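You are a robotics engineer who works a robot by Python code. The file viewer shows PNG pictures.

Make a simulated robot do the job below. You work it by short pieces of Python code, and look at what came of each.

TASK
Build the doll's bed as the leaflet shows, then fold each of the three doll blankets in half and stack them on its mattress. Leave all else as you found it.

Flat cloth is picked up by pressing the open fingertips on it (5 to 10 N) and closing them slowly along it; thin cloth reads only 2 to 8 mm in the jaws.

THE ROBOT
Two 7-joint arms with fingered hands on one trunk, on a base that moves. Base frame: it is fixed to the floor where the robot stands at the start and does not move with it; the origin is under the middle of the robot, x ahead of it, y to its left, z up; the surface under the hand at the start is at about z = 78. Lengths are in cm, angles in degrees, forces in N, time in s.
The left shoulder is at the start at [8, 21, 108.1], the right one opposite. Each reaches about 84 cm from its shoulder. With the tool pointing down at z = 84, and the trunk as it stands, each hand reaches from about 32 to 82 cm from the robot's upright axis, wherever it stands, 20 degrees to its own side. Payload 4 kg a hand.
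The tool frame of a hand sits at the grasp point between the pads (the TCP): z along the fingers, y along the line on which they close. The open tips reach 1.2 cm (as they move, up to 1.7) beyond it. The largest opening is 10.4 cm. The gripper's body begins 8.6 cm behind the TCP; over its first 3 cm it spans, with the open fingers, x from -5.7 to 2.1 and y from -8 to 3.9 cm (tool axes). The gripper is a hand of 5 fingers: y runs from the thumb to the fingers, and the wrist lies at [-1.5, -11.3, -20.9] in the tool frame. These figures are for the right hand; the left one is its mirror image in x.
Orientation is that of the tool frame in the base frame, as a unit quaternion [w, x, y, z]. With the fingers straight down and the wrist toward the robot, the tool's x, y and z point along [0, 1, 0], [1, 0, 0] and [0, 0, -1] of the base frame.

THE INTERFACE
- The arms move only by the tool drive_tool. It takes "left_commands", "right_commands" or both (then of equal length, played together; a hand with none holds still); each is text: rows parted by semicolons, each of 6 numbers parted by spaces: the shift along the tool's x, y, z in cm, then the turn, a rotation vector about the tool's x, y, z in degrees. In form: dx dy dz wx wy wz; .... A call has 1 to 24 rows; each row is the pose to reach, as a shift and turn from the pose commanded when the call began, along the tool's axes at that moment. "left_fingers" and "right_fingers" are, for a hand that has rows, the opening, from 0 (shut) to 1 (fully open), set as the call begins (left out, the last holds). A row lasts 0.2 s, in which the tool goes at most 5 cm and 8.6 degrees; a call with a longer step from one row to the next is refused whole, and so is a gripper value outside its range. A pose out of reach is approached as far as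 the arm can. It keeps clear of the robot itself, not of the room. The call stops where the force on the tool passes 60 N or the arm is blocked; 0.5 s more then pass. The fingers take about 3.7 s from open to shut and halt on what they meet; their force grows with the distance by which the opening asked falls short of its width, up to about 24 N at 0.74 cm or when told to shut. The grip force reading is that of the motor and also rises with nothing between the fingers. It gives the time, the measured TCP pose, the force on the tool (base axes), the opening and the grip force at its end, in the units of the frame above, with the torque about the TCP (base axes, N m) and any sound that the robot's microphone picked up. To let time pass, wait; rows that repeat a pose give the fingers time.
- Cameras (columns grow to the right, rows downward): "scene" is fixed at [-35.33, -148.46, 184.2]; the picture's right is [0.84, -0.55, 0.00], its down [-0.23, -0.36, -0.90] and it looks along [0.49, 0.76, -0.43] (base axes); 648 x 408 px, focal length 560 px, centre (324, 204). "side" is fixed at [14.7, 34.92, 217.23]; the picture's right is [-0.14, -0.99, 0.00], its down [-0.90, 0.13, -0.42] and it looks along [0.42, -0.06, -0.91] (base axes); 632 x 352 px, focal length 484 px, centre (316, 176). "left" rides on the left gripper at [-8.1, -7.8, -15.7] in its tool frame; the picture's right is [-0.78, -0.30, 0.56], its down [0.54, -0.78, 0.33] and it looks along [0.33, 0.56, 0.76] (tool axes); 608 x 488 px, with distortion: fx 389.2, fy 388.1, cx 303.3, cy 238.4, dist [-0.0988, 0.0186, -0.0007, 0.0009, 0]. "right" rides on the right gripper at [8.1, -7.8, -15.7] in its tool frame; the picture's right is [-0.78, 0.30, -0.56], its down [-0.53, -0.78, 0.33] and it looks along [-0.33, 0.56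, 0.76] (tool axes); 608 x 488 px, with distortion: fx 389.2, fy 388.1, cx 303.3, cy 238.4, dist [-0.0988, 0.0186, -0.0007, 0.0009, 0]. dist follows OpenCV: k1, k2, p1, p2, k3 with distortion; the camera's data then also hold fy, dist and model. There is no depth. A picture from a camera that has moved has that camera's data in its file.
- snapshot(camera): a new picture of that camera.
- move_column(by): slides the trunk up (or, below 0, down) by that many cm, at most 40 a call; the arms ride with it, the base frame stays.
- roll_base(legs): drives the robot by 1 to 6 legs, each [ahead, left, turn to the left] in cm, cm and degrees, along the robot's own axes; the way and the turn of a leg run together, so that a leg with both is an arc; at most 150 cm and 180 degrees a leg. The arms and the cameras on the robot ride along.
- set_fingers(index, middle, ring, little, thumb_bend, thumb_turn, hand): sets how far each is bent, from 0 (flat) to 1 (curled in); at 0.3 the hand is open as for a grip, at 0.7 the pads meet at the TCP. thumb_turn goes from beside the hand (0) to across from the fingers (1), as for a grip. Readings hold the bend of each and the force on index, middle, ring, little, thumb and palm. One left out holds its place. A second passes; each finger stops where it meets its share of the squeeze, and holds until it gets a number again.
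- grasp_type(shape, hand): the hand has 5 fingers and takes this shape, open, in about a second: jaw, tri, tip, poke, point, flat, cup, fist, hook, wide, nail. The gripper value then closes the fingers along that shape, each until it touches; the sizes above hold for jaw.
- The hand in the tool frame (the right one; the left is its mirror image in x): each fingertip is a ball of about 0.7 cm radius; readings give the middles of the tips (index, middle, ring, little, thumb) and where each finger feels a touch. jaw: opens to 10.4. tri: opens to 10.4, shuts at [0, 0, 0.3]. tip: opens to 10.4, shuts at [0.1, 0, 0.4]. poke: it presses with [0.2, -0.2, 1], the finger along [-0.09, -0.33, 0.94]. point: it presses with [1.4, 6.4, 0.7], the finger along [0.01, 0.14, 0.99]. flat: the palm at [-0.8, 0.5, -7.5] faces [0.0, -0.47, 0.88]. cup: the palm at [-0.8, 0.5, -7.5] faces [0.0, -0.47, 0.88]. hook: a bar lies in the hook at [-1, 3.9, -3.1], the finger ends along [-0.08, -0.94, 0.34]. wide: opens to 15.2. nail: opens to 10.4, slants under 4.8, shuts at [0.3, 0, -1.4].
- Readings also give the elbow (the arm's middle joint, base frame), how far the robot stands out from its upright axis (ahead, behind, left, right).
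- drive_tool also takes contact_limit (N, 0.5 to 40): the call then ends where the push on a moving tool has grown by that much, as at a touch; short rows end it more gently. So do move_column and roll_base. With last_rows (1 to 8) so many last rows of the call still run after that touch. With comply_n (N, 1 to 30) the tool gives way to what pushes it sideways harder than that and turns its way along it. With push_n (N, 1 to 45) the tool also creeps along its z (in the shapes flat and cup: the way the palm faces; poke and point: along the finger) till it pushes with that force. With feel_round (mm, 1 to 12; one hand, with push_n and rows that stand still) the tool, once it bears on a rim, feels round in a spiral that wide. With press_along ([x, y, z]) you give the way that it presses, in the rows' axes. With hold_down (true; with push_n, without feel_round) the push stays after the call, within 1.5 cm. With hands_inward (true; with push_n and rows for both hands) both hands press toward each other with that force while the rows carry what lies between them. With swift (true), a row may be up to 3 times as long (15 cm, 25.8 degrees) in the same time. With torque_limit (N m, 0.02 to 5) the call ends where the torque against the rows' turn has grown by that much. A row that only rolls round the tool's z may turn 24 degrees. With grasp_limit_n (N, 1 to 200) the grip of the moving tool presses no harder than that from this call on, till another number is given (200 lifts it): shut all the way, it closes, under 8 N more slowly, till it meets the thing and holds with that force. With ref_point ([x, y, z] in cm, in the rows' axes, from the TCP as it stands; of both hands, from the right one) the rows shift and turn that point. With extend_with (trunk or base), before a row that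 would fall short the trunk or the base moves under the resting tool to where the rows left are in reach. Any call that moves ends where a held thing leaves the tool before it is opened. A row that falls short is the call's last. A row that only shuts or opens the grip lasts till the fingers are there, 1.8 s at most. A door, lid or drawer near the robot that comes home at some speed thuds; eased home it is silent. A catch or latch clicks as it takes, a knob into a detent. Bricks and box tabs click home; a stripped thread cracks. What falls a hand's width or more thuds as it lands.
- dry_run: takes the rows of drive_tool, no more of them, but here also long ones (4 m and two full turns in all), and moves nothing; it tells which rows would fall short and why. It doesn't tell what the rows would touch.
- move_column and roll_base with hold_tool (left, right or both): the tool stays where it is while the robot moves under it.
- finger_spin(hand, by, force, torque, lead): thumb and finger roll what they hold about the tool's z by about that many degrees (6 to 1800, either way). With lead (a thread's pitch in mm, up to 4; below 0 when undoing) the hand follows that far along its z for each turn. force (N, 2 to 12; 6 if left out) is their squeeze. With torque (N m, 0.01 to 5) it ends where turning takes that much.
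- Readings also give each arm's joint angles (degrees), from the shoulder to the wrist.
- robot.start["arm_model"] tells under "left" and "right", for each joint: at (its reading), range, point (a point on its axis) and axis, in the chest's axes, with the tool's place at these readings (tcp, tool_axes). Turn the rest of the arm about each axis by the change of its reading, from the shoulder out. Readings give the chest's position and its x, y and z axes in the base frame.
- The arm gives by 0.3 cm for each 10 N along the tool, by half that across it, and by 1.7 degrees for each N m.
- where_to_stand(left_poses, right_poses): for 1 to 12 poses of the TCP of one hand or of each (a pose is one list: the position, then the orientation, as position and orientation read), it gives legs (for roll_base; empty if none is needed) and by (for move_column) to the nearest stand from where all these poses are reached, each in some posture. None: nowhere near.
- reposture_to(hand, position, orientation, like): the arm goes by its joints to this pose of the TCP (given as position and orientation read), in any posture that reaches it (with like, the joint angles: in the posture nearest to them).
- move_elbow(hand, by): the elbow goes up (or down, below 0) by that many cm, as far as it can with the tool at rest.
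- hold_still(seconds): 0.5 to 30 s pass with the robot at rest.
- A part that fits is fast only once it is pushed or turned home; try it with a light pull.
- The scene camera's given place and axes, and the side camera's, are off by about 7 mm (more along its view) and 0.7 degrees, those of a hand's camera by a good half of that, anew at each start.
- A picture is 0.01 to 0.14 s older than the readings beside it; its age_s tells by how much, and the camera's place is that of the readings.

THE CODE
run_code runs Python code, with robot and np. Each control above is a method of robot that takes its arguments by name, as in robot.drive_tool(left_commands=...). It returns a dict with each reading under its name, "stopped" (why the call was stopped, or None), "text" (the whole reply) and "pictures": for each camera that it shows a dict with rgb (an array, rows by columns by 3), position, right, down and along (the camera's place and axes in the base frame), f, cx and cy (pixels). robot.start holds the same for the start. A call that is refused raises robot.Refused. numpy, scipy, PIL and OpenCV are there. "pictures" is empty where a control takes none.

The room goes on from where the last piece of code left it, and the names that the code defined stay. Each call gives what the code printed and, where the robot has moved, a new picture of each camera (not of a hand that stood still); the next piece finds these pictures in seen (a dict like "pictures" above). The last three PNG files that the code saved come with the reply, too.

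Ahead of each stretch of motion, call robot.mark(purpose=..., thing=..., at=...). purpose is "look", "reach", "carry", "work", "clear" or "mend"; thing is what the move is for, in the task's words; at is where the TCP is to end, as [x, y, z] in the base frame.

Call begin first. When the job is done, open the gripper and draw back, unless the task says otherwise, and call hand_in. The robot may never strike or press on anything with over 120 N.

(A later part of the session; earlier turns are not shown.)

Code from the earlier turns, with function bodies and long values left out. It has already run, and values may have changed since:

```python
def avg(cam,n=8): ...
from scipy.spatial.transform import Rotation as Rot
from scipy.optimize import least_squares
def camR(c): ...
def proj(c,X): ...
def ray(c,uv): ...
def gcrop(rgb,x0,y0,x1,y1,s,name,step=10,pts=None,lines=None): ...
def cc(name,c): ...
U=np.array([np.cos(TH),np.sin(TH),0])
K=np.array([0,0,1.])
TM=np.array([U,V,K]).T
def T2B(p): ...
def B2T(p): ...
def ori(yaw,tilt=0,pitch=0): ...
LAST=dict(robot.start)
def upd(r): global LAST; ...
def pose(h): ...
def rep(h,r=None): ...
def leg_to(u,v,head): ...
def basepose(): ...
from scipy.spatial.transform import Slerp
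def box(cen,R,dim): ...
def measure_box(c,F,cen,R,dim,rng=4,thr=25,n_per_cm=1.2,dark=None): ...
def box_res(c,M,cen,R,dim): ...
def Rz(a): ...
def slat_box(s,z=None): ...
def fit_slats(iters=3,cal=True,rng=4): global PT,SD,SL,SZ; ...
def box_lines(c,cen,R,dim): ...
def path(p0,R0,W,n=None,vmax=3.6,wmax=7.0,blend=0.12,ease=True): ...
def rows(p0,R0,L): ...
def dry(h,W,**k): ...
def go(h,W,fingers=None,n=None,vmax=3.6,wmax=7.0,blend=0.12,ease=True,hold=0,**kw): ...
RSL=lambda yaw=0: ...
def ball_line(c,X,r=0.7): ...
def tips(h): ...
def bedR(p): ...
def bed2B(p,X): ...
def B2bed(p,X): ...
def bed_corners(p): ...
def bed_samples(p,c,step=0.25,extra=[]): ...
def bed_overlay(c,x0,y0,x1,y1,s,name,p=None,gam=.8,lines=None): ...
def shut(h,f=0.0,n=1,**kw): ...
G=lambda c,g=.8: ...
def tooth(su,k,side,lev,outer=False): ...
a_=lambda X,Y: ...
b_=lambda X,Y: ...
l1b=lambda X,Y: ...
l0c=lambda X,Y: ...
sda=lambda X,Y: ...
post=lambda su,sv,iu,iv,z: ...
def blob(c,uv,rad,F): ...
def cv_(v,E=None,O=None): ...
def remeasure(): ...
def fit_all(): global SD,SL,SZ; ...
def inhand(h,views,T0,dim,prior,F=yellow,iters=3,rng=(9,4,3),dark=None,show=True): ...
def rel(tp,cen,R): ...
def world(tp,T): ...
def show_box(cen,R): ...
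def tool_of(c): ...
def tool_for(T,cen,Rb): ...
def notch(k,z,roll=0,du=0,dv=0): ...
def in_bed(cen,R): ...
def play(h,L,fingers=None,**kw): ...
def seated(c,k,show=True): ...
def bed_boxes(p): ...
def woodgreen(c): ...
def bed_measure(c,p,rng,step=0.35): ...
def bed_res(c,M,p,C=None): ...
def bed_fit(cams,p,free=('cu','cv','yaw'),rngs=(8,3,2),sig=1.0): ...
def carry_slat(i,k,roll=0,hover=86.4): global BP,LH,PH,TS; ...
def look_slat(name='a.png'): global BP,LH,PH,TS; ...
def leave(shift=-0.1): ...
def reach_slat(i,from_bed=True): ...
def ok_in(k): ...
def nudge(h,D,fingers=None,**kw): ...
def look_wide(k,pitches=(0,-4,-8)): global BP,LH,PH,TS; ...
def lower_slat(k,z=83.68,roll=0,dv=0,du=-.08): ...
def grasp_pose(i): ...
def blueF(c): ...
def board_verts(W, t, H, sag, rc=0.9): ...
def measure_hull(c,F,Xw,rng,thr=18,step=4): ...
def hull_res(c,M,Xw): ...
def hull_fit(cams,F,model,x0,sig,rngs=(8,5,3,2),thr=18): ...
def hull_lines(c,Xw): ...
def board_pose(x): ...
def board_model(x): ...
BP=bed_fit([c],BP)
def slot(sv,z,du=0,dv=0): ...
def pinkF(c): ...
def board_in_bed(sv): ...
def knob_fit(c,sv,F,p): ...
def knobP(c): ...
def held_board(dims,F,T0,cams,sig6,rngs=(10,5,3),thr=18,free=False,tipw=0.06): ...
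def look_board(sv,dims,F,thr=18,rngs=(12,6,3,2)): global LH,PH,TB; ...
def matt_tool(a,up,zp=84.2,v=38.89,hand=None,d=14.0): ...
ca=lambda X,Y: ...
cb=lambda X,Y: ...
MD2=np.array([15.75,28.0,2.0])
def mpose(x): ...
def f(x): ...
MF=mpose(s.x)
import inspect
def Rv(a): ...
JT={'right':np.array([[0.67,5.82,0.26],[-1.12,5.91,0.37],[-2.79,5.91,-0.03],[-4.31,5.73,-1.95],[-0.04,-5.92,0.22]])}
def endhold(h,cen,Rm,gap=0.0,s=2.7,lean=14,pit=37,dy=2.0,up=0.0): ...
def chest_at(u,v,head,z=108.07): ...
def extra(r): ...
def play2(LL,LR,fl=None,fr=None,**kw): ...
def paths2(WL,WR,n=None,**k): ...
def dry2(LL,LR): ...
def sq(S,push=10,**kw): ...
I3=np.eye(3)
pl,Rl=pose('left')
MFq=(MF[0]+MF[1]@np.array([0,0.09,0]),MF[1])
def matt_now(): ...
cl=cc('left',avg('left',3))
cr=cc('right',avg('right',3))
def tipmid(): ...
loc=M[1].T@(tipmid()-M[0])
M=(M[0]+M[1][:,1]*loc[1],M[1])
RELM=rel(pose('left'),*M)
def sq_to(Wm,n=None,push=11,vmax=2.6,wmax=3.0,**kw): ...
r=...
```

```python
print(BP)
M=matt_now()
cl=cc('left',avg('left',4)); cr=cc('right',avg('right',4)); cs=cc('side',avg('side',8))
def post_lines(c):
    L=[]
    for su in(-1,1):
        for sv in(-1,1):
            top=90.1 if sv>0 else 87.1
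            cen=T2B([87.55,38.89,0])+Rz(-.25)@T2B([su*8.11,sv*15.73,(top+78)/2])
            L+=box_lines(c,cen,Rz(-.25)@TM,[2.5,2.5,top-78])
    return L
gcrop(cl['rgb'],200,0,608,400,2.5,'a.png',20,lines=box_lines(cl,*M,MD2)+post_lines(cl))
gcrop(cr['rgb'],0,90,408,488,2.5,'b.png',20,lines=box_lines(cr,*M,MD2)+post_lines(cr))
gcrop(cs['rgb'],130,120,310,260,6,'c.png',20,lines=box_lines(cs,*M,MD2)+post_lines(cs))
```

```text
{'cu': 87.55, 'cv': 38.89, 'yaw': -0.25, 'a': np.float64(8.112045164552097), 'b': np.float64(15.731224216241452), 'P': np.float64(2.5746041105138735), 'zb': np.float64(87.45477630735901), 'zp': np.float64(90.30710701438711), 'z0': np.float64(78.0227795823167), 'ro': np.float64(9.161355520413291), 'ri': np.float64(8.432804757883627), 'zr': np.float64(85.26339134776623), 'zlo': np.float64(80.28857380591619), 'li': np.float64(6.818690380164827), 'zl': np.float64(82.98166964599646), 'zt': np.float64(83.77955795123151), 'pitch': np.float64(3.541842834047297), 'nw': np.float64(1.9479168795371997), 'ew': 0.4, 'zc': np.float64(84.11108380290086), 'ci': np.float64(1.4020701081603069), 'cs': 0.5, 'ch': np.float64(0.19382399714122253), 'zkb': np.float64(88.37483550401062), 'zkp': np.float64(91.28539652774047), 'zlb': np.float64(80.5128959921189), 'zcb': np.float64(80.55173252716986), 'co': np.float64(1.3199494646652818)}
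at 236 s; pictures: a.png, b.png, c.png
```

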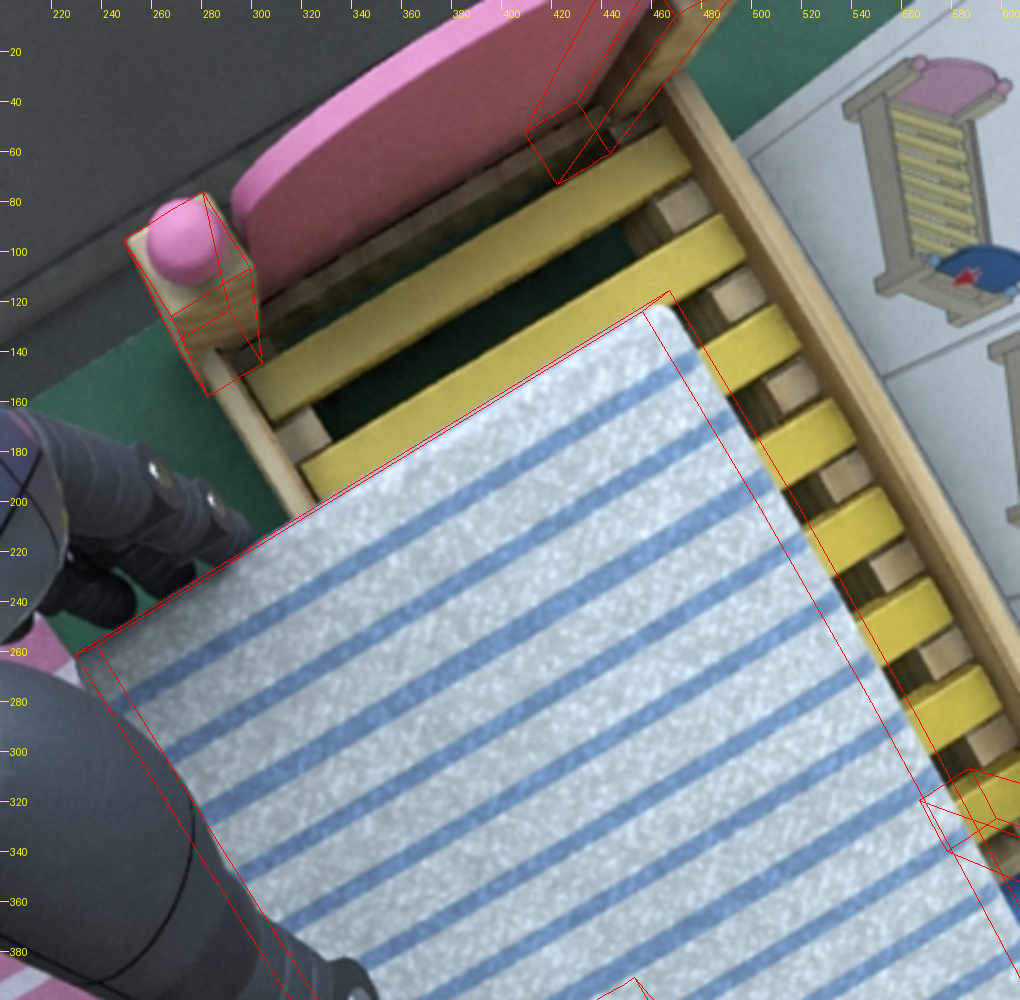

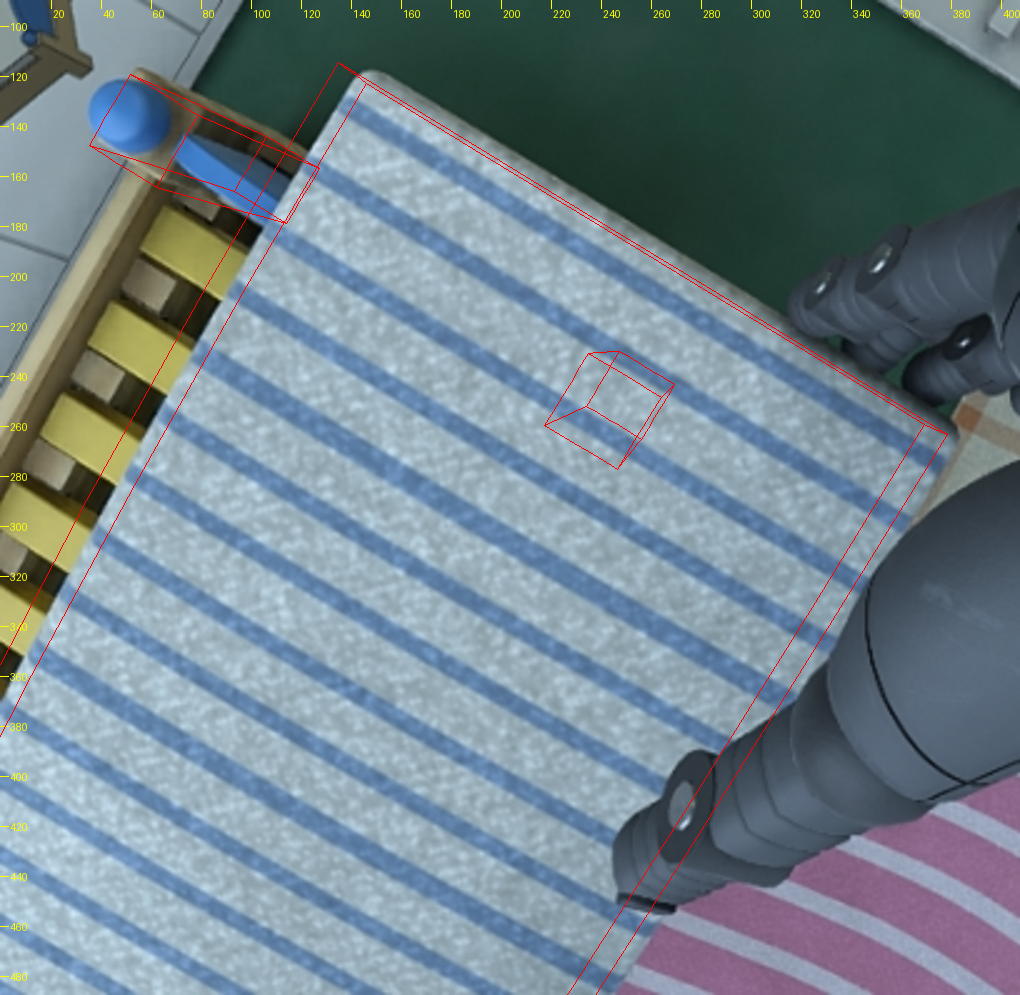

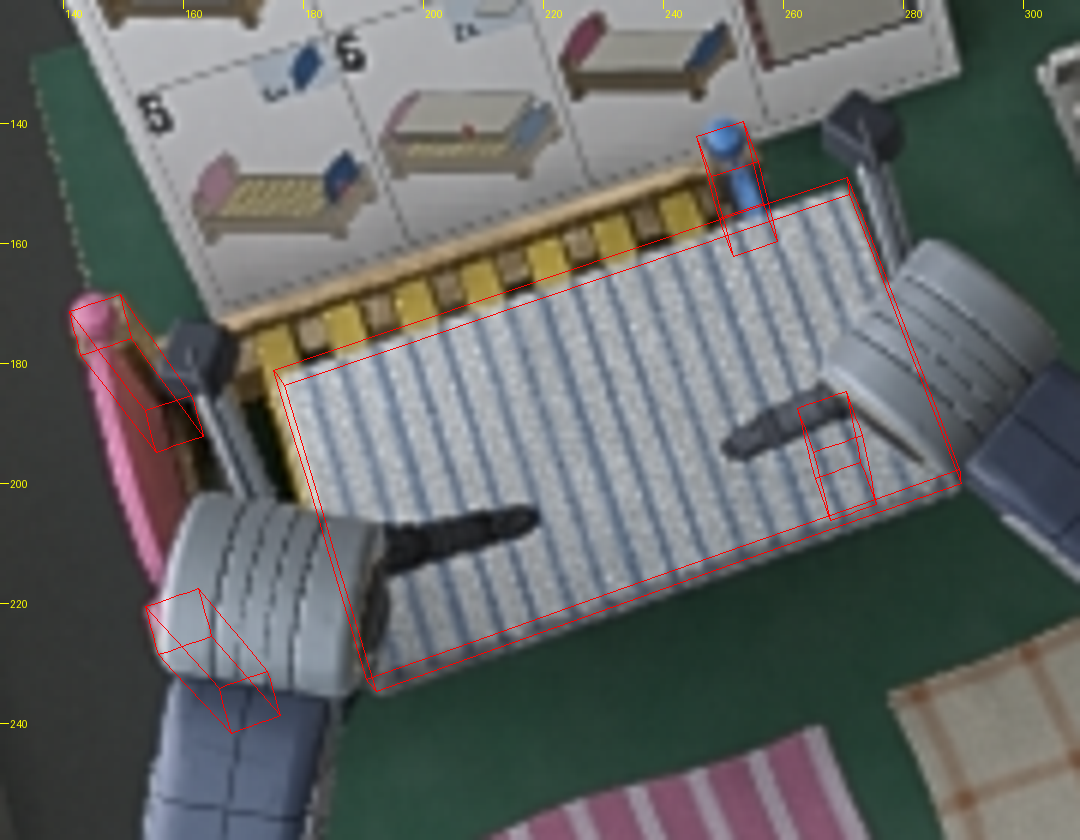

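```python
from scipy.ndimage import map_coordinates, gaussian_filter
def matt_fit(cams,M,rr=0.35,rng=(9,4),verbose=True,skip=lambda k,X:False):
    hd=np.array(MD2)/2-rr
    def edges(c,M):
        o=(c['position']-M[0])@M[1]; E=[]
        for ax in (0,1):
            for s1 in(-1,1):
                for s2 in(-1,1):
                    b=1-ax; v1=o[b]*s1>hd[b]+rr; v2=o[2]*s2>hd[2]+rr
                    if v1!=v2:
                        for t in np.linspace(-.9,.9,40 if ax else 24):
                            X=np.zeros(3); X[ax]=t*hd[ax]; X[b]=s1*hd[b]; X[2]=s2*hd[2]; d=np.eye(3)[ax]
                            n=np.cross(d,X-o); n/=np.linalg.norm(n); out=np.zeros(3); out[b]=s1; out[2]=s2
                            if n@out<0: n=-n
                            E.append((X,d,n))
        return E
    def mk(x): return M[0]+T2B(x[:3]),Rot.from_rotvec(TM@np.radians(x[3:])).as_matrix()@M[1]
    x=np.zeros(6)
    for rg in rng:
        Mx=mk(x); obs=[]
        for k,c in enumerate(cams):
            B=gaussian_filter(c['rgb'][...,2].astype(float),0.7); H,W_=B.shape
            for X,d,n in edges(c,Mx):
                Pw=Mx[0]+Mx[1]@(X+rr*n); Y=(Pw-c['position'])@camR(c)
                if Y[2]<2 or np.hypot(Y[0],Y[1])>1.1*Y[2]: continue
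                a,b_,t=proj(c,[Pw,Pw+Mx[1]@n*.2,Pw+Mx[1]@d*.2]); t=(t-a)/np.linalg.norm(t-a); nn=np.array([-t[1],t[0]]); nn*=np.sign(nn@(b_-a))
                if not(12<a[0]<W_-12 and 12<a[1]<H-12): continue
                g=rg if c.get('dist') is not None else min(rg,2.5); ss=np.arange(-g-3,g+3.01,.25); pr=map_coordinates(B,[a[1]+ss*nn[1],a[0]+ss*nn[0]],order=1)
                gr=-np.gradient(pr,ss); gr[abs(ss)>g]=0; i=gr.argmax()
                if gr[i]<12 or pr[max(i-8,0)]<110: continue
                uv=a+ss[i]*nn; rd=ray(c,uv); rd=np.array(rd).reshape(-1)[-3:]; obs.append((k,c['position'],rd/np.linalg.norm(rd),X,d,n))
        def f(x):
            Mx=mk(x); R_=[]
            for k,o,rd,X,d,n in obs:
                m=np.cross(Mx[1]@d,rd); m/=np.linalg.norm(m); m*=np.sign(m@(Mx[1]@n)); R_.append(((o-Mx[0]-Mx[1]@X)@m-rr)/.08)
            return np.r_[R_,x[:3]/.5,x[3:]/3]
        s=least_squares(f,x,loss='soft_l1'); x=s.x
    if verbose: print('fit',x.round(2),[(k,sum(o[0]==k for o in obs)) for k in range(len(cams))],'med',round(float(np.median(abs(s.fun[:-6])))*.08,3))
    return mk(x)
M2=matt_fit([cl,cr,cs],M); show_box(*M2)
print([B2T(t) for t in tips('left')[:3]],[B2T(t) for t in tips('right')[:3]])
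print(((tips('left')-M2[0])@M2[1])[:3].round(2),((tips('right')-M2[0])@M2[1])[:3].round(2))
bp=bed_fit([cl,cr],BP)
```

```text
fit [-0.16  0.1  -0.35 -1.94 -2.38 -1.51] [(0, 56), (1, 55), (2, 88)] med 0.093
centre [79.77 32.88 93.05] rot(u,v,z) [-2.06 -5.7  -1.71]
[array([76.44, 47.29, 93.8 ]), array([74.87, 47.34, 93.06]), array([73.25, 47.53, 92.87])] [array([76.1 , 18.04, 93.78]), array([74.49, 18.17, 93.06]), array([72.87, 18.13, 92.92])]
[[-3.65 14.27  1.61]
 [-5.28 14.29  1.03]
 [-6.91 14.44  1.01]] [[ -3.17 -14.97   0.53]
 [ -4.84 -14.86  -0.02]
 [ -6.47 -14.95  -0.01]]
{'cu': 88.61, 'cv': 38.15, 'yaw': 3.55} [(29, 0.2), (3, 0.09)]
at 236 s; pictures: none, as the robot has not moved
```

```python
def matt_pts(obs,M,rr=0.35,pri=(.5,.5,.5,.5,4,2)):
    hd=np.array(MD2)/2-rr
    def mk(x): return M[0]+T2B(x[:3]),Rot.from_rotvec(TM@np.radians(x[3:])).as_matrix()@M[1]
    def f(x):
        Mx=mk(x); R_=[]
        for c,uv,ax,s1,s2 in obs:
            rd=np.array(ray(c,np.array(uv,float))).reshape(-1)[-3:]; b=1-ax; X=np.zeros(3); X[b]=s1*hd[b]; X[2]=s2*hd[2]
            m=np.cross(Mx[1][:,ax],rd); m/=np.linalg.norm(m); m*=np.sign(m@Mx[1][:,b]*s1)
            R_.append(((c['position']-Mx[0]-Mx[1]@X)@m-rr)/.08)
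        return np.r_[R_,x/np.array(pri)]
    s=least_squares(f,np.zeros(6),loss='soft_l1'); print(s.x.round(2),(s.fun[:-6]*.08).round(2)); return mk(s.x)
A=lambda X,Y:(200+X/2.5-.5,Y/2.5-.5); B_=lambda X,Y:(X/2.5-.5,90+Y/2.5-.5); C_=lambda X,Y:(130+X/6-.5,120+Y/6-.5)
obs=[(cl,A(330,500),0,1,1),(cl,A(640,310),0,1,1),(cl,A(697,347),1,1,1),(cl,A(835,596),1,1,1),(cl,A(1000,882),1,1,1),
     (cr,B_(400,78),0,-1,-1),(cr,B_(780,313),0,-1,-1),(cr,B_(340,97),1,1,1),(cr,B_(190,352),1,1,1),(cr,B_(10,684),1,1,1),(cr,B_(935,503),1,-1,1),(cr,B_(660,925),1,-1,1),
     (cs,C_(330,364),1,1,1),(cs,C_(820,194),1,1,1),(cs,C_(420,686),1,-1,-1),(cs,C_(920,506),1,-1,-1)]
M2=matt_pts(obs,M); show_box(*M2)
print(((tips('left')-M2[0])@M2[1])[:3].round(2),((tips('right')-M2[0])@M2[1])[:3].round(2))
gcrop(cl['rgb'],200,0,608,400,2.5,'a.png',20,lines=box_lines(cl,*M2,MD2))
gcrop(cr['rgb'],0,90,408,488,2.5,'b.png',20,lines=box_lines(cr,*M2,MD2))
gcrop(cs['rgb'],130,120,310,260,6,'c.png',20,lines=box_lines(cs,*M2,MD2))
```

```text
[-0.56 -0.2   0.38 -0.41 -3.2  -0.29] [ 0.16  0.19  0.18  0.05  0.2   0.21  0.24 -0.02 -0.02 -0.04  0.06 -0.06 -0.28 -0.03  0.09 -0.05]
centre [79.37 32.57 93.78] rot(u,v,z) [-0.49 -6.52 -0.53]
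[[-3.05 14.69  0.48]
 [-4.69 14.72 -0.07]
 [-6.32 14.9  -0.08]] [[ -3.13 -14.57   0.23]
 [ -4.81 -14.45  -0.29]
 [ -6.43 -14.5   -0.26]]
at 236 s; pictures: a.png, b.png, c.png
```

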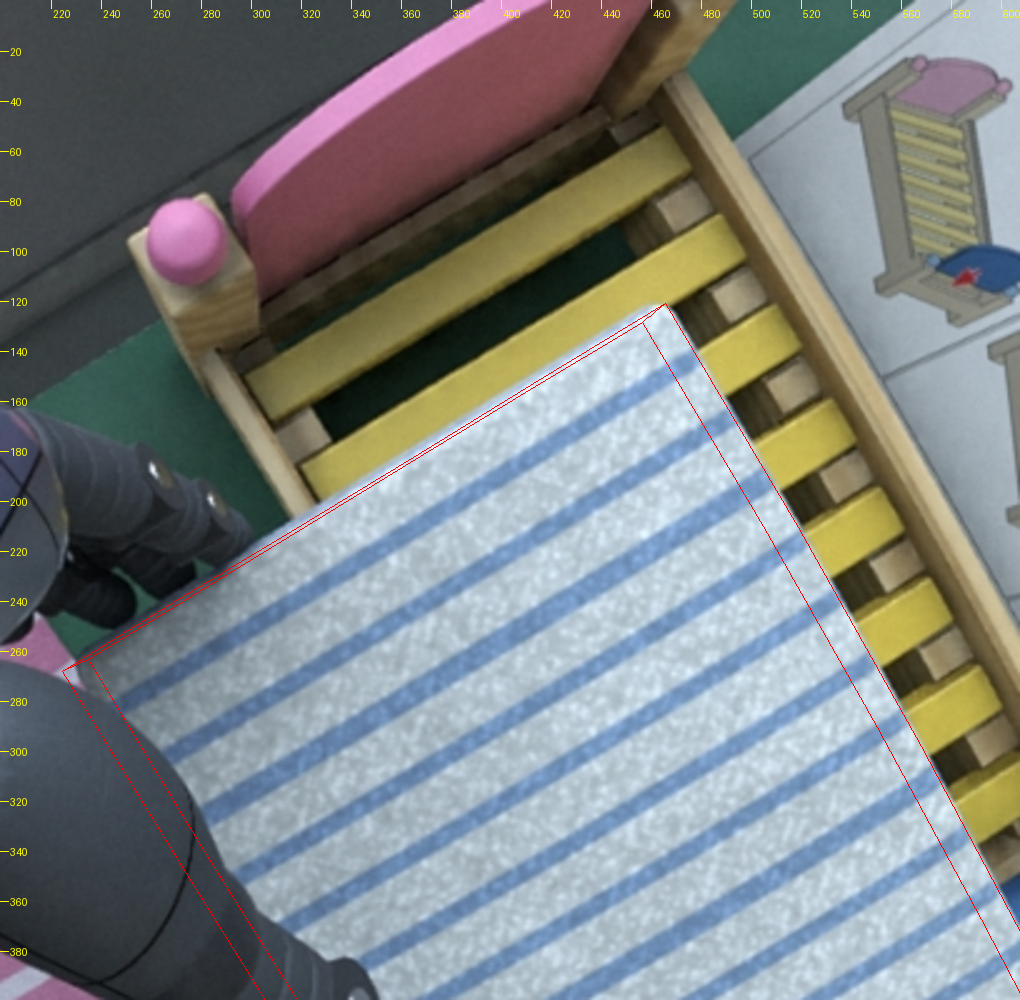

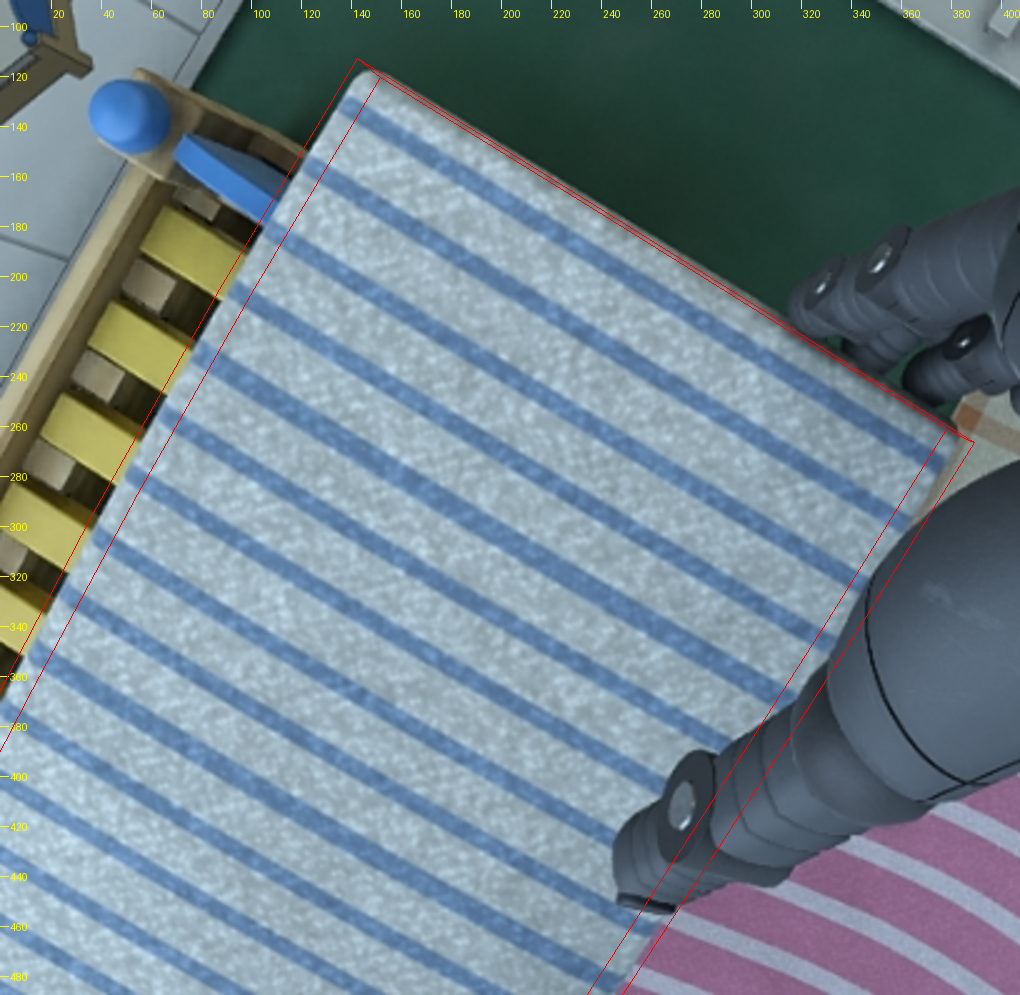

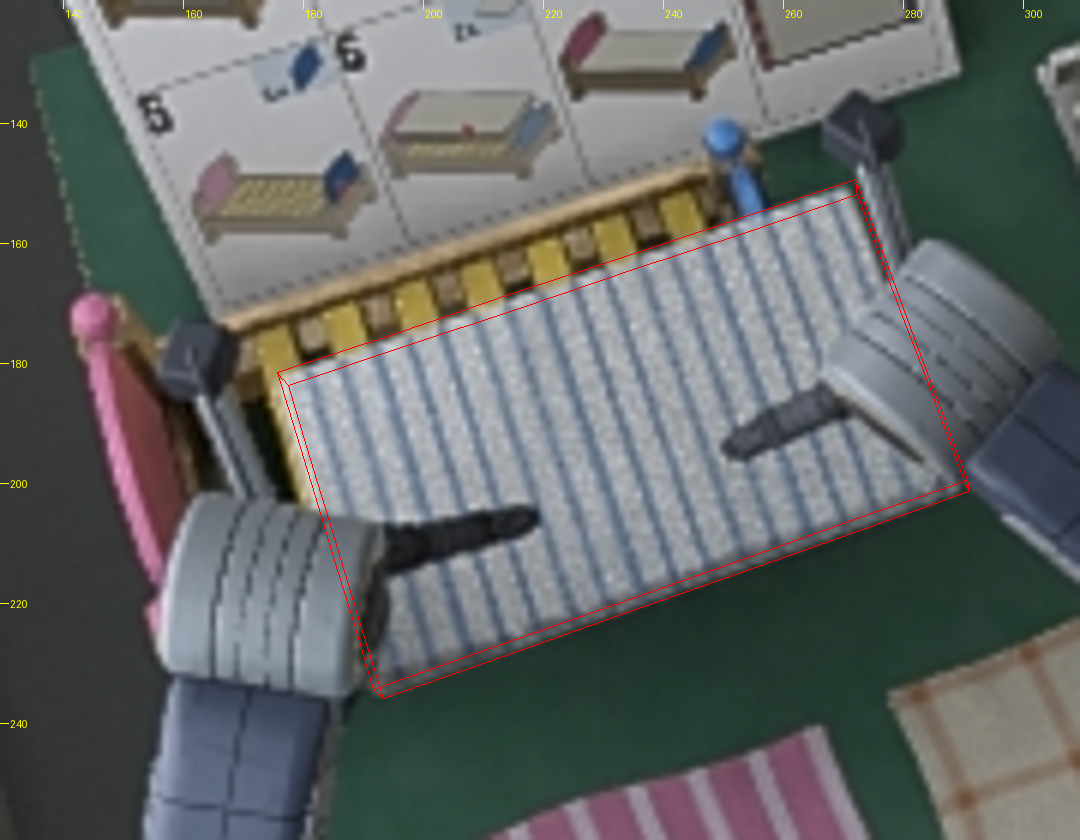

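```python
Mm=(T2B([79.65,32.72,93.45]),Rz(-.65)@Rv(-3.5)@TM); RELM=rel(pose('left'),*Mm)
robot.mark(purpose='carry',thing='mattress',at=[float(x) for x in T2B([75.7,28.9,89.8])])
r=sq_to([(T2B([79.8,37.5,93.2]),Rz(-.4)@Rv(-1.5)@TM),(T2B([80.0,38.9,91.7]),Rz(-.25)@Rv(0.5)@TM)],n=7)
M=matt_now(); show_box(*M); print('tipmid',B2T(tipmid())); print([B2T(t) for t in tips('left')[:3]],[B2T(t) for t in tips('right')[:3]])
cl=cc('left',avg('left',4)); cr=cc('right',avg('right',4))
gcrop(cl['rgb'],220,90,480,290,4,'a.png',20,lines=box_lines(cl,*M,MD2)+post_lines(cl))
gcrop(cr['rgb'],130,90,390,290,4,'b.png',20,lines=box_lines(cr,*M,MD2)+post_lines(cr))
```

```text
left T [75.55 49.06 95.49] y [0.093, 0.812, -0.576] z [0.213, -0.581, -0.786] F [-1.3  7.7  0.5] open 10.15 grip 0.0 ff [7.1, 2.4, 0.1, 0.0, 0.0, 0.0] q [17.0, 84.9, -48.6, 49.6, 49.8, -104.5, 113.2] stopped None t 237.4
right T [75.35 28.78 95.82] y [0.088, -0.817, -0.57] z [0.209, 0.574, -0.792] F [ 0.1 -8.  -0.1] open 10.24 grip 0.1 ff [0.9, 8.6, 0.0, 0.0, 0.0, 0.0] q [0.4, 88.5, -51.2, 41.1, 48.9, -103.2, 123.8] stopped None t 237.4
centre [79.98 38.98 91.61] rot(u,v,z) [-0.24  0.77 -0.4 ]
tipmid [74.98 38.86 91.87]
[array([76.69, 53.45, 92.02]), array([75.13, 53.54, 91.58]), array([73.49, 53.76, 91.46])] [array([76.55, 24.14, 92.43]), array([74.86, 24.29, 91.95]), array([73.15, 23.99, 91.81])]
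at 237 s; pictures: scene, right, left, side, a.png, b.png
```

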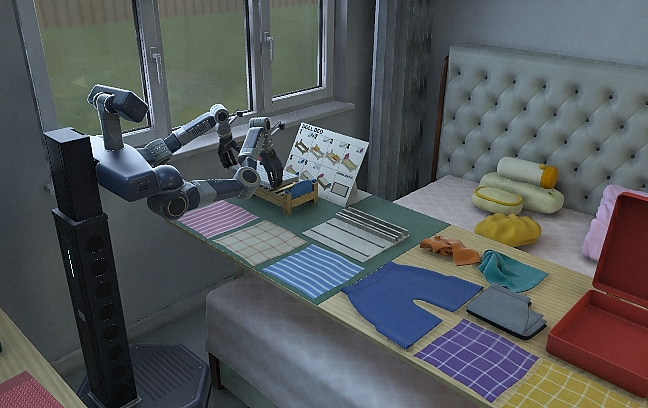

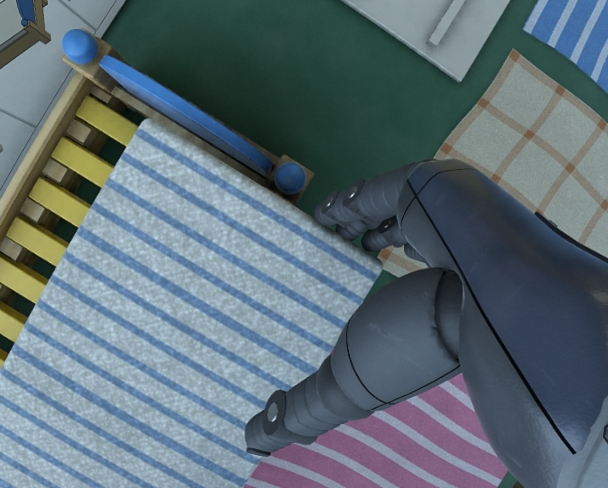

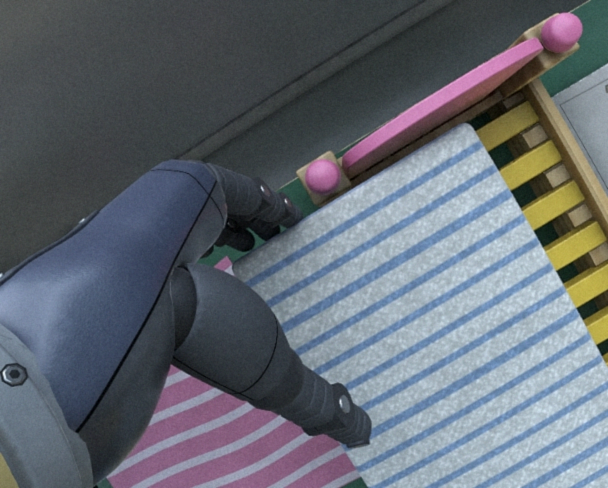

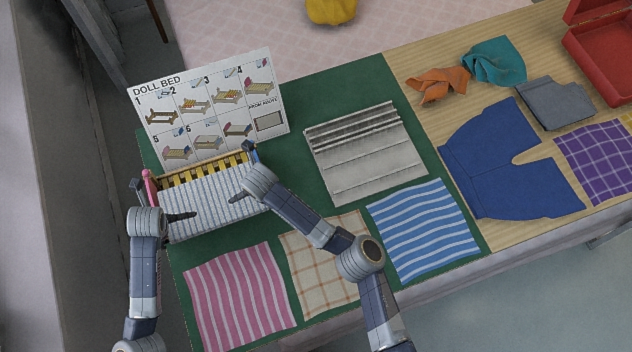

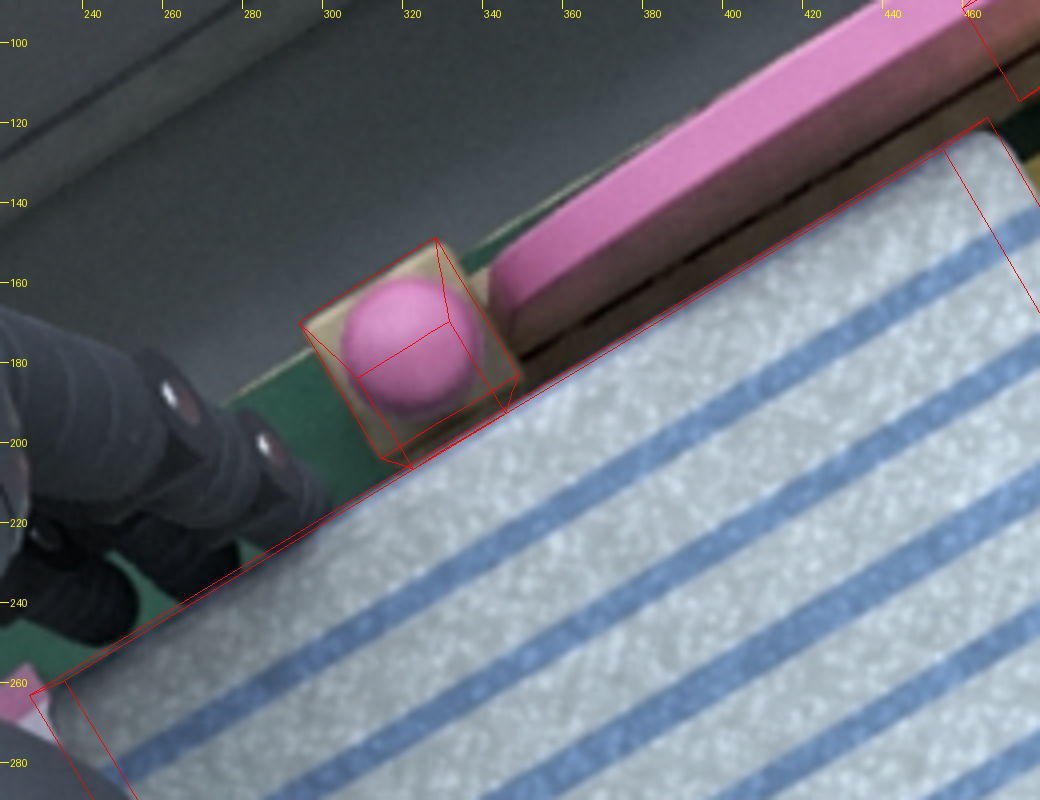

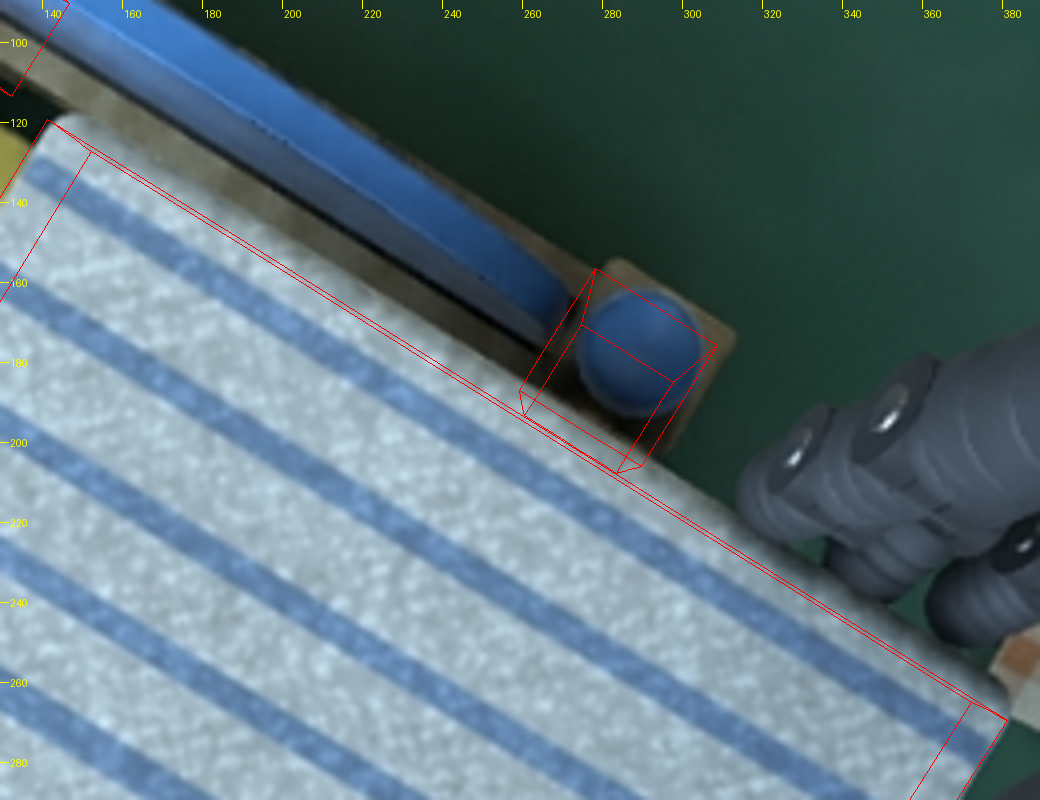

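```python
Rx_=lambda a:Rot.from_rotvec(U*np.radians(a)).as_matrix()
r=sq_to([(T2B([80.1,39.02,86.4]),Rx_(.3)@Rz(-.25)@Rv(3.5)@TM)],n=9,push=12)
M=matt_now(); show_box(*M); print('tipmid',B2T(tipmid())); print([B2T(t) for t in tips('left')[:3]],[B2T(t) for t in tips('right')[:3]])
cl=cc('left',avg('left',4)); cr=cc('right',avg('right',4))
gcrop(cl['rgb'],220,90,480,290,4,'a.png',20,lines=box_lines(cl,*M,MD2)+post_lines(cl))
gcrop(cr['rgb'],130,90,390,290,4,'b.png',20,lines=box_lines(cr,*M,MD2)+post_lines(cr))
cs=cc('side',avg('side',8)); gcrop(cs['rgb'],130,120,310,260,6,'c.png',20,lines=box_lines(cs,*M,MD2))
```

```text
left T [75.84 48.94 90.61] y [0.058, 0.824, -0.563] z [0.176, -0.563, -0.807] F [-2.3 12.5 -0.6] open 10.12 grip 0.0 ff [8.6, 4.7, 0.4, 0.0, 0.0, 0.1] q [15.4, 81.1, -49.9, 46.4, 47.6, -101.9, 112.5] stopped None t 239.7
right T [75.82 28.89 90.79] y [0.066, -0.818, -0.572] z [0.168, 0.574, -0.801] F [  1.1 -13.7   0.6] open 10.15 grip 0.0 ff [7.0, 7.1, 0.1, 0.0, 0.1, 0.0] q [-1.0, 84.5, -51.4, 37.3, 47.6, -99.5, 121.8] stopped None t 239.7
centre [80.14 38.98 86.3 ] rot(u,v,z) [0.9  3.7  0.06]
tipmid [75.14 39.   86.99]
[array([76.76, 53.57, 87.18]), array([75.14, 53.59, 86.82]), array([73.43, 53.75, 86.77])] [array([76.85, 24.58, 87.37]), array([75.18, 24.39, 86.96]), array([73.48, 24.11, 86.86])]
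at 240 s; pictures: scene, right, left, side, a.png, b.png, c.png
```

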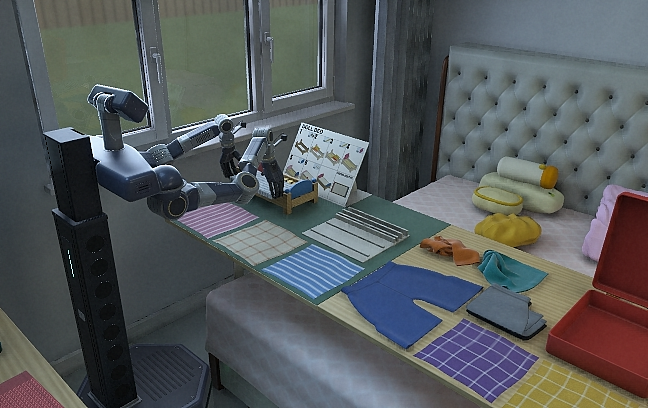

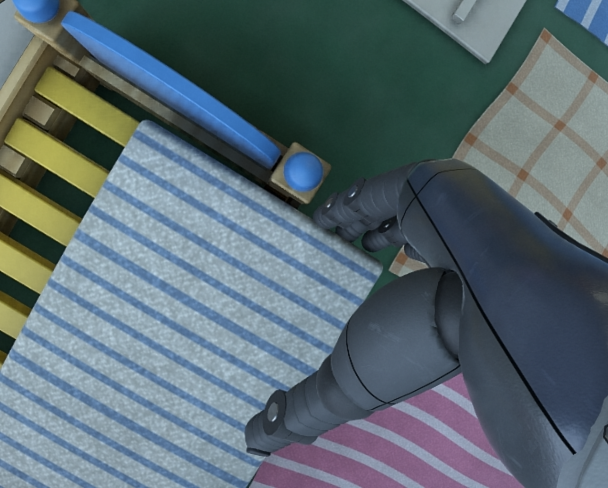

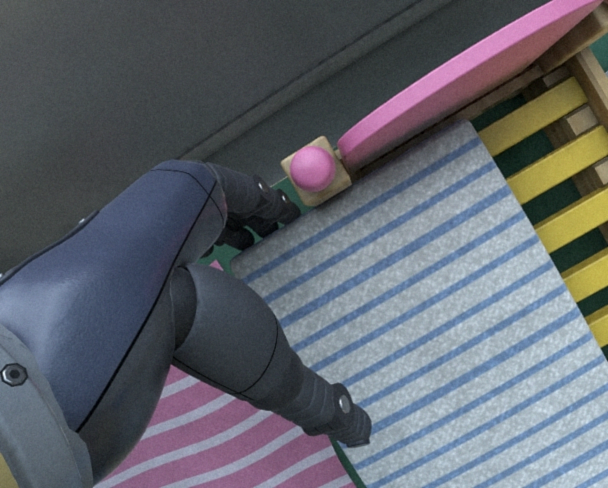

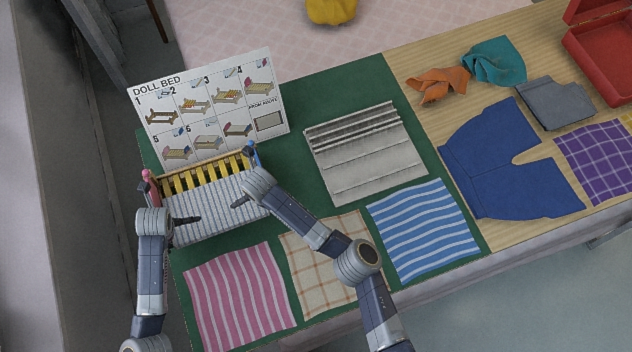

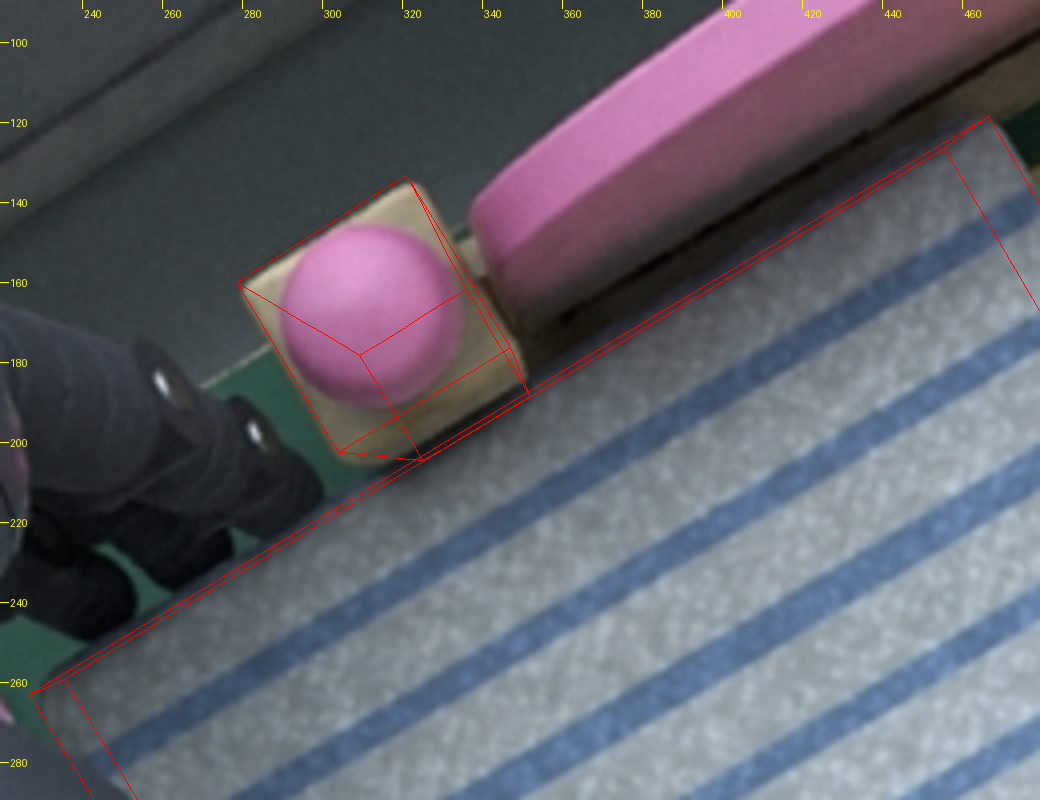

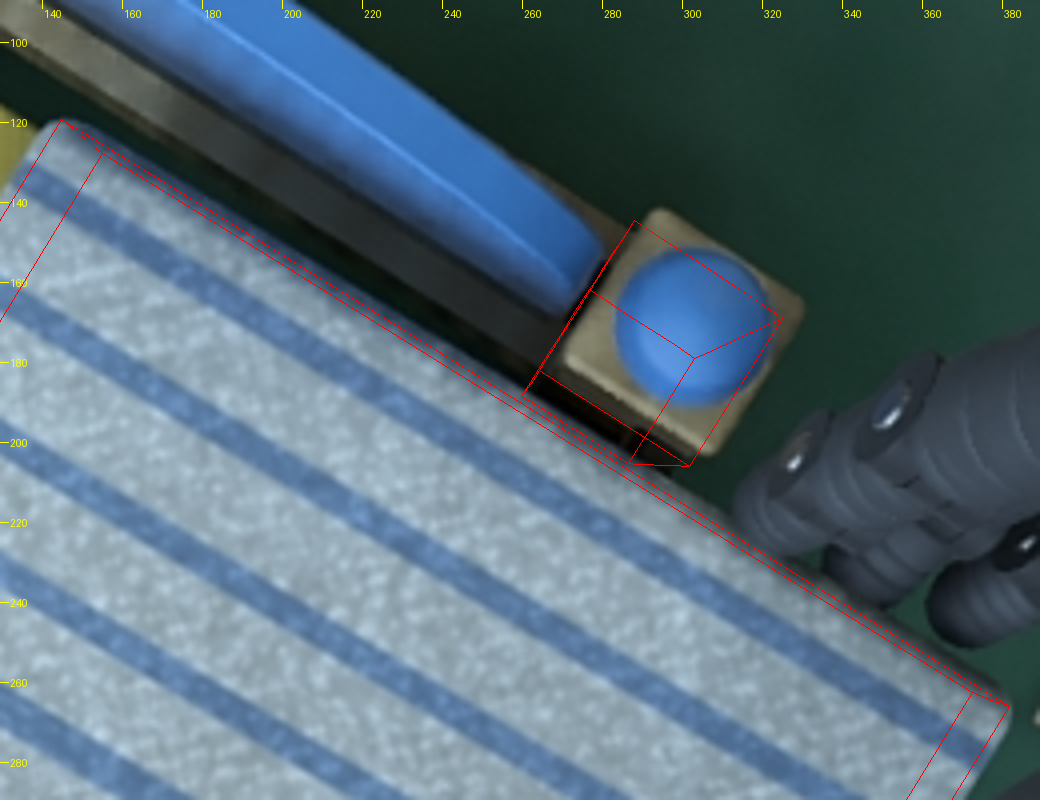

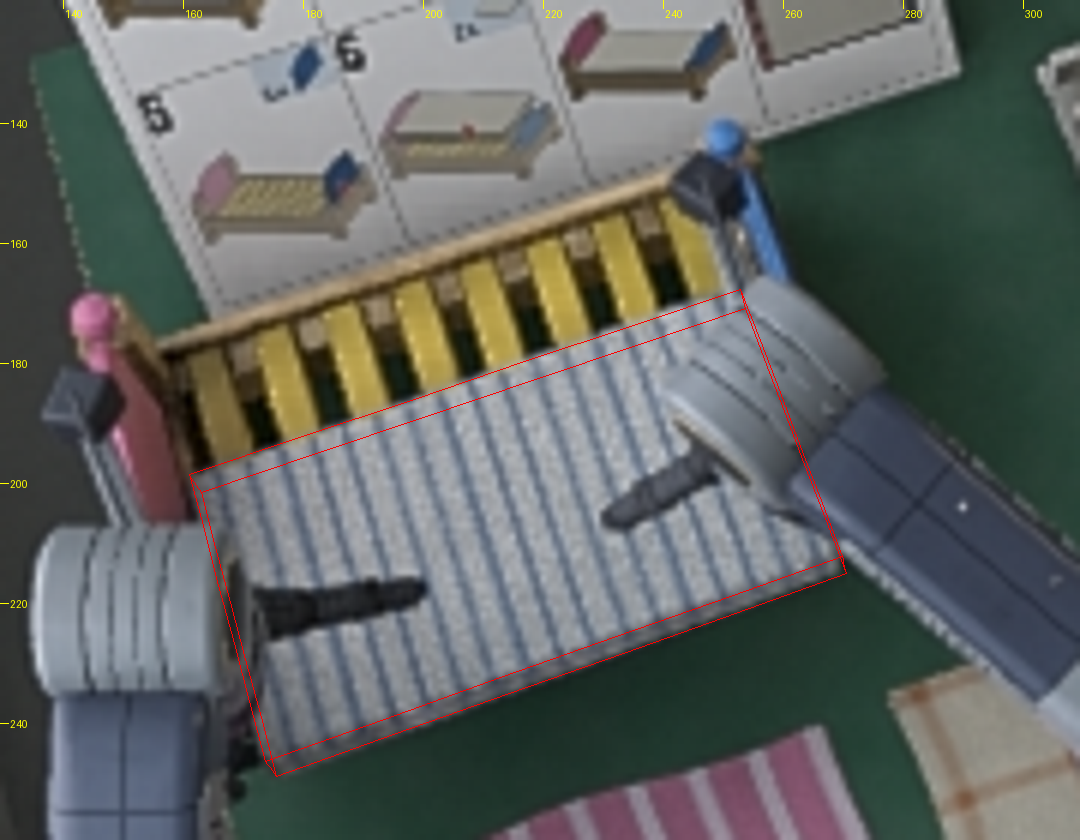

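```python
SGN={'left':1,'right':-1}
def by_tip(h,T,R,k=0): return (T2B(T)-R@JT[h][k],R)
def tip_path(h,W,n,k=0,**kw):
    p0,R0=pose(h); L=path(p0+R0@JT[h][k],R0,[(T2B(t),R) for t,R in W],n=n,**kw); return [(p-R@JT[h][k],R) for p,R in L]
RP={h:Rz(-.25)@ori(0,-15*SGN[h],-15) for h in SGN}
LS={}
for h,sg in SGN.items():
    p0,R0=pose(h); t0=B2T(p0+R0@JT[h][0]); sl=Slerp([0,1],Rot.from_matrix([R0,RP[h]]))
    first=[(p0+T2B([-.05,sg*.7,0]),R0),(p0+T2B([-.4,sg*1.7,0.1]),R0)]
    W=[(T2B([72.5,38.93+sg*16.6,88.2]),sl(.18).as_matrix()),(T2B([69.3,38.93+sg*13,88.4]),sl(.55).as_matrix()),(T2B([70.3,38.93+sg*6.6,87.0]),RP[h])]
    L=path(first[-1][0]+R0@JT[h][0],R0,W,n=18); LS[h]=first+[(p-R@JT[h][0],R) for p,R in L]
Mrest=(T2B([80.2,38.95,86.13]),Rz(-.25)@Rv(7)@TM)
def box_d(X,M,D): q=np.abs((X-M[0])@M[1])-np.array(D)/2; return np.linalg.norm(np.maximum(q,0),axis=-1)
for h in SGN: print([round(float(box_d(p+JT[h]@R.T,Mrest,MD2).min()),1) for p,R in LS[h]])
CAMT={'left':np.array([-8.1,-7.8,-15.7]),'right':np.array([8.1,-7.8,-15.7])}
print([round(float(np.linalg.norm(a[0]+a[1]@CAMT['left']-b[0]-b[1]@CAMT['right'])),1) for a,b in zip(LS['left'],LS['right'])])
print([round(float(np.linalg.norm(a[0]+a[1]@JT['left'][4]-b[0]-b[1]@JT['right'][4])),1) for a,b in zip(LS['left'],LS['right'])])
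r=dry2(LS['left'],LS['right'])
```

```text
[1.3, 2.3, 2.4, 2.4, 2.4, 2.2, 1.9, 1.7, 2.0, 2.4, 2.8, 3.0, 3.0, 2.9, 2.7, 2.5, 2.4, 2.1, 1.9, 1.8]
[1.4, 2.4, 2.4, 2.5, 2.5, 2.3, 1.9, 1.7, 1.9, 2.3, 2.7, 2.9, 2.9, 2.8, 2.6, 2.5, 2.3, 2.0, 1.8, 1.7]
[27.3, 29.3, 28.4, 26.8, 24.8, 22.7, 20.3, 18.0, 15.9, 14.1, 12.5, 11.1, 9.7, 8.6, 7.8, 7.3, 7.0, 7.0, 7.0, 7.1]
[11.5, 13.5, 13.4, 13.5, 13.6, 13.5, 13.2, 12.9, 12.7, 12.7, 12.8, 12.9, 12.9, 13.0, 13.2, 13.5, 13.9, 14.2, 14.5, 14.6]
every row is in reach
left fingertips at the last pose, as now bent (base frame): [[58.5, 59.2, 86.9], [58.5, 60.8, 86.4], [58.1, 62.6, 86.3], [57.0, 64.3, 87.6], [47.3, 57.4, 83.8]]
right fingertips at the last pose, as now bent (base frame): [[60.8, 48.1, 86.8], [61.5, 46.5, 86.4], [62.0, 44.9, 86.4], [61.8, 42.8, 87.6], [50.0, 45.0, 83.8]]
at 240 s; pictures: scene, side
```

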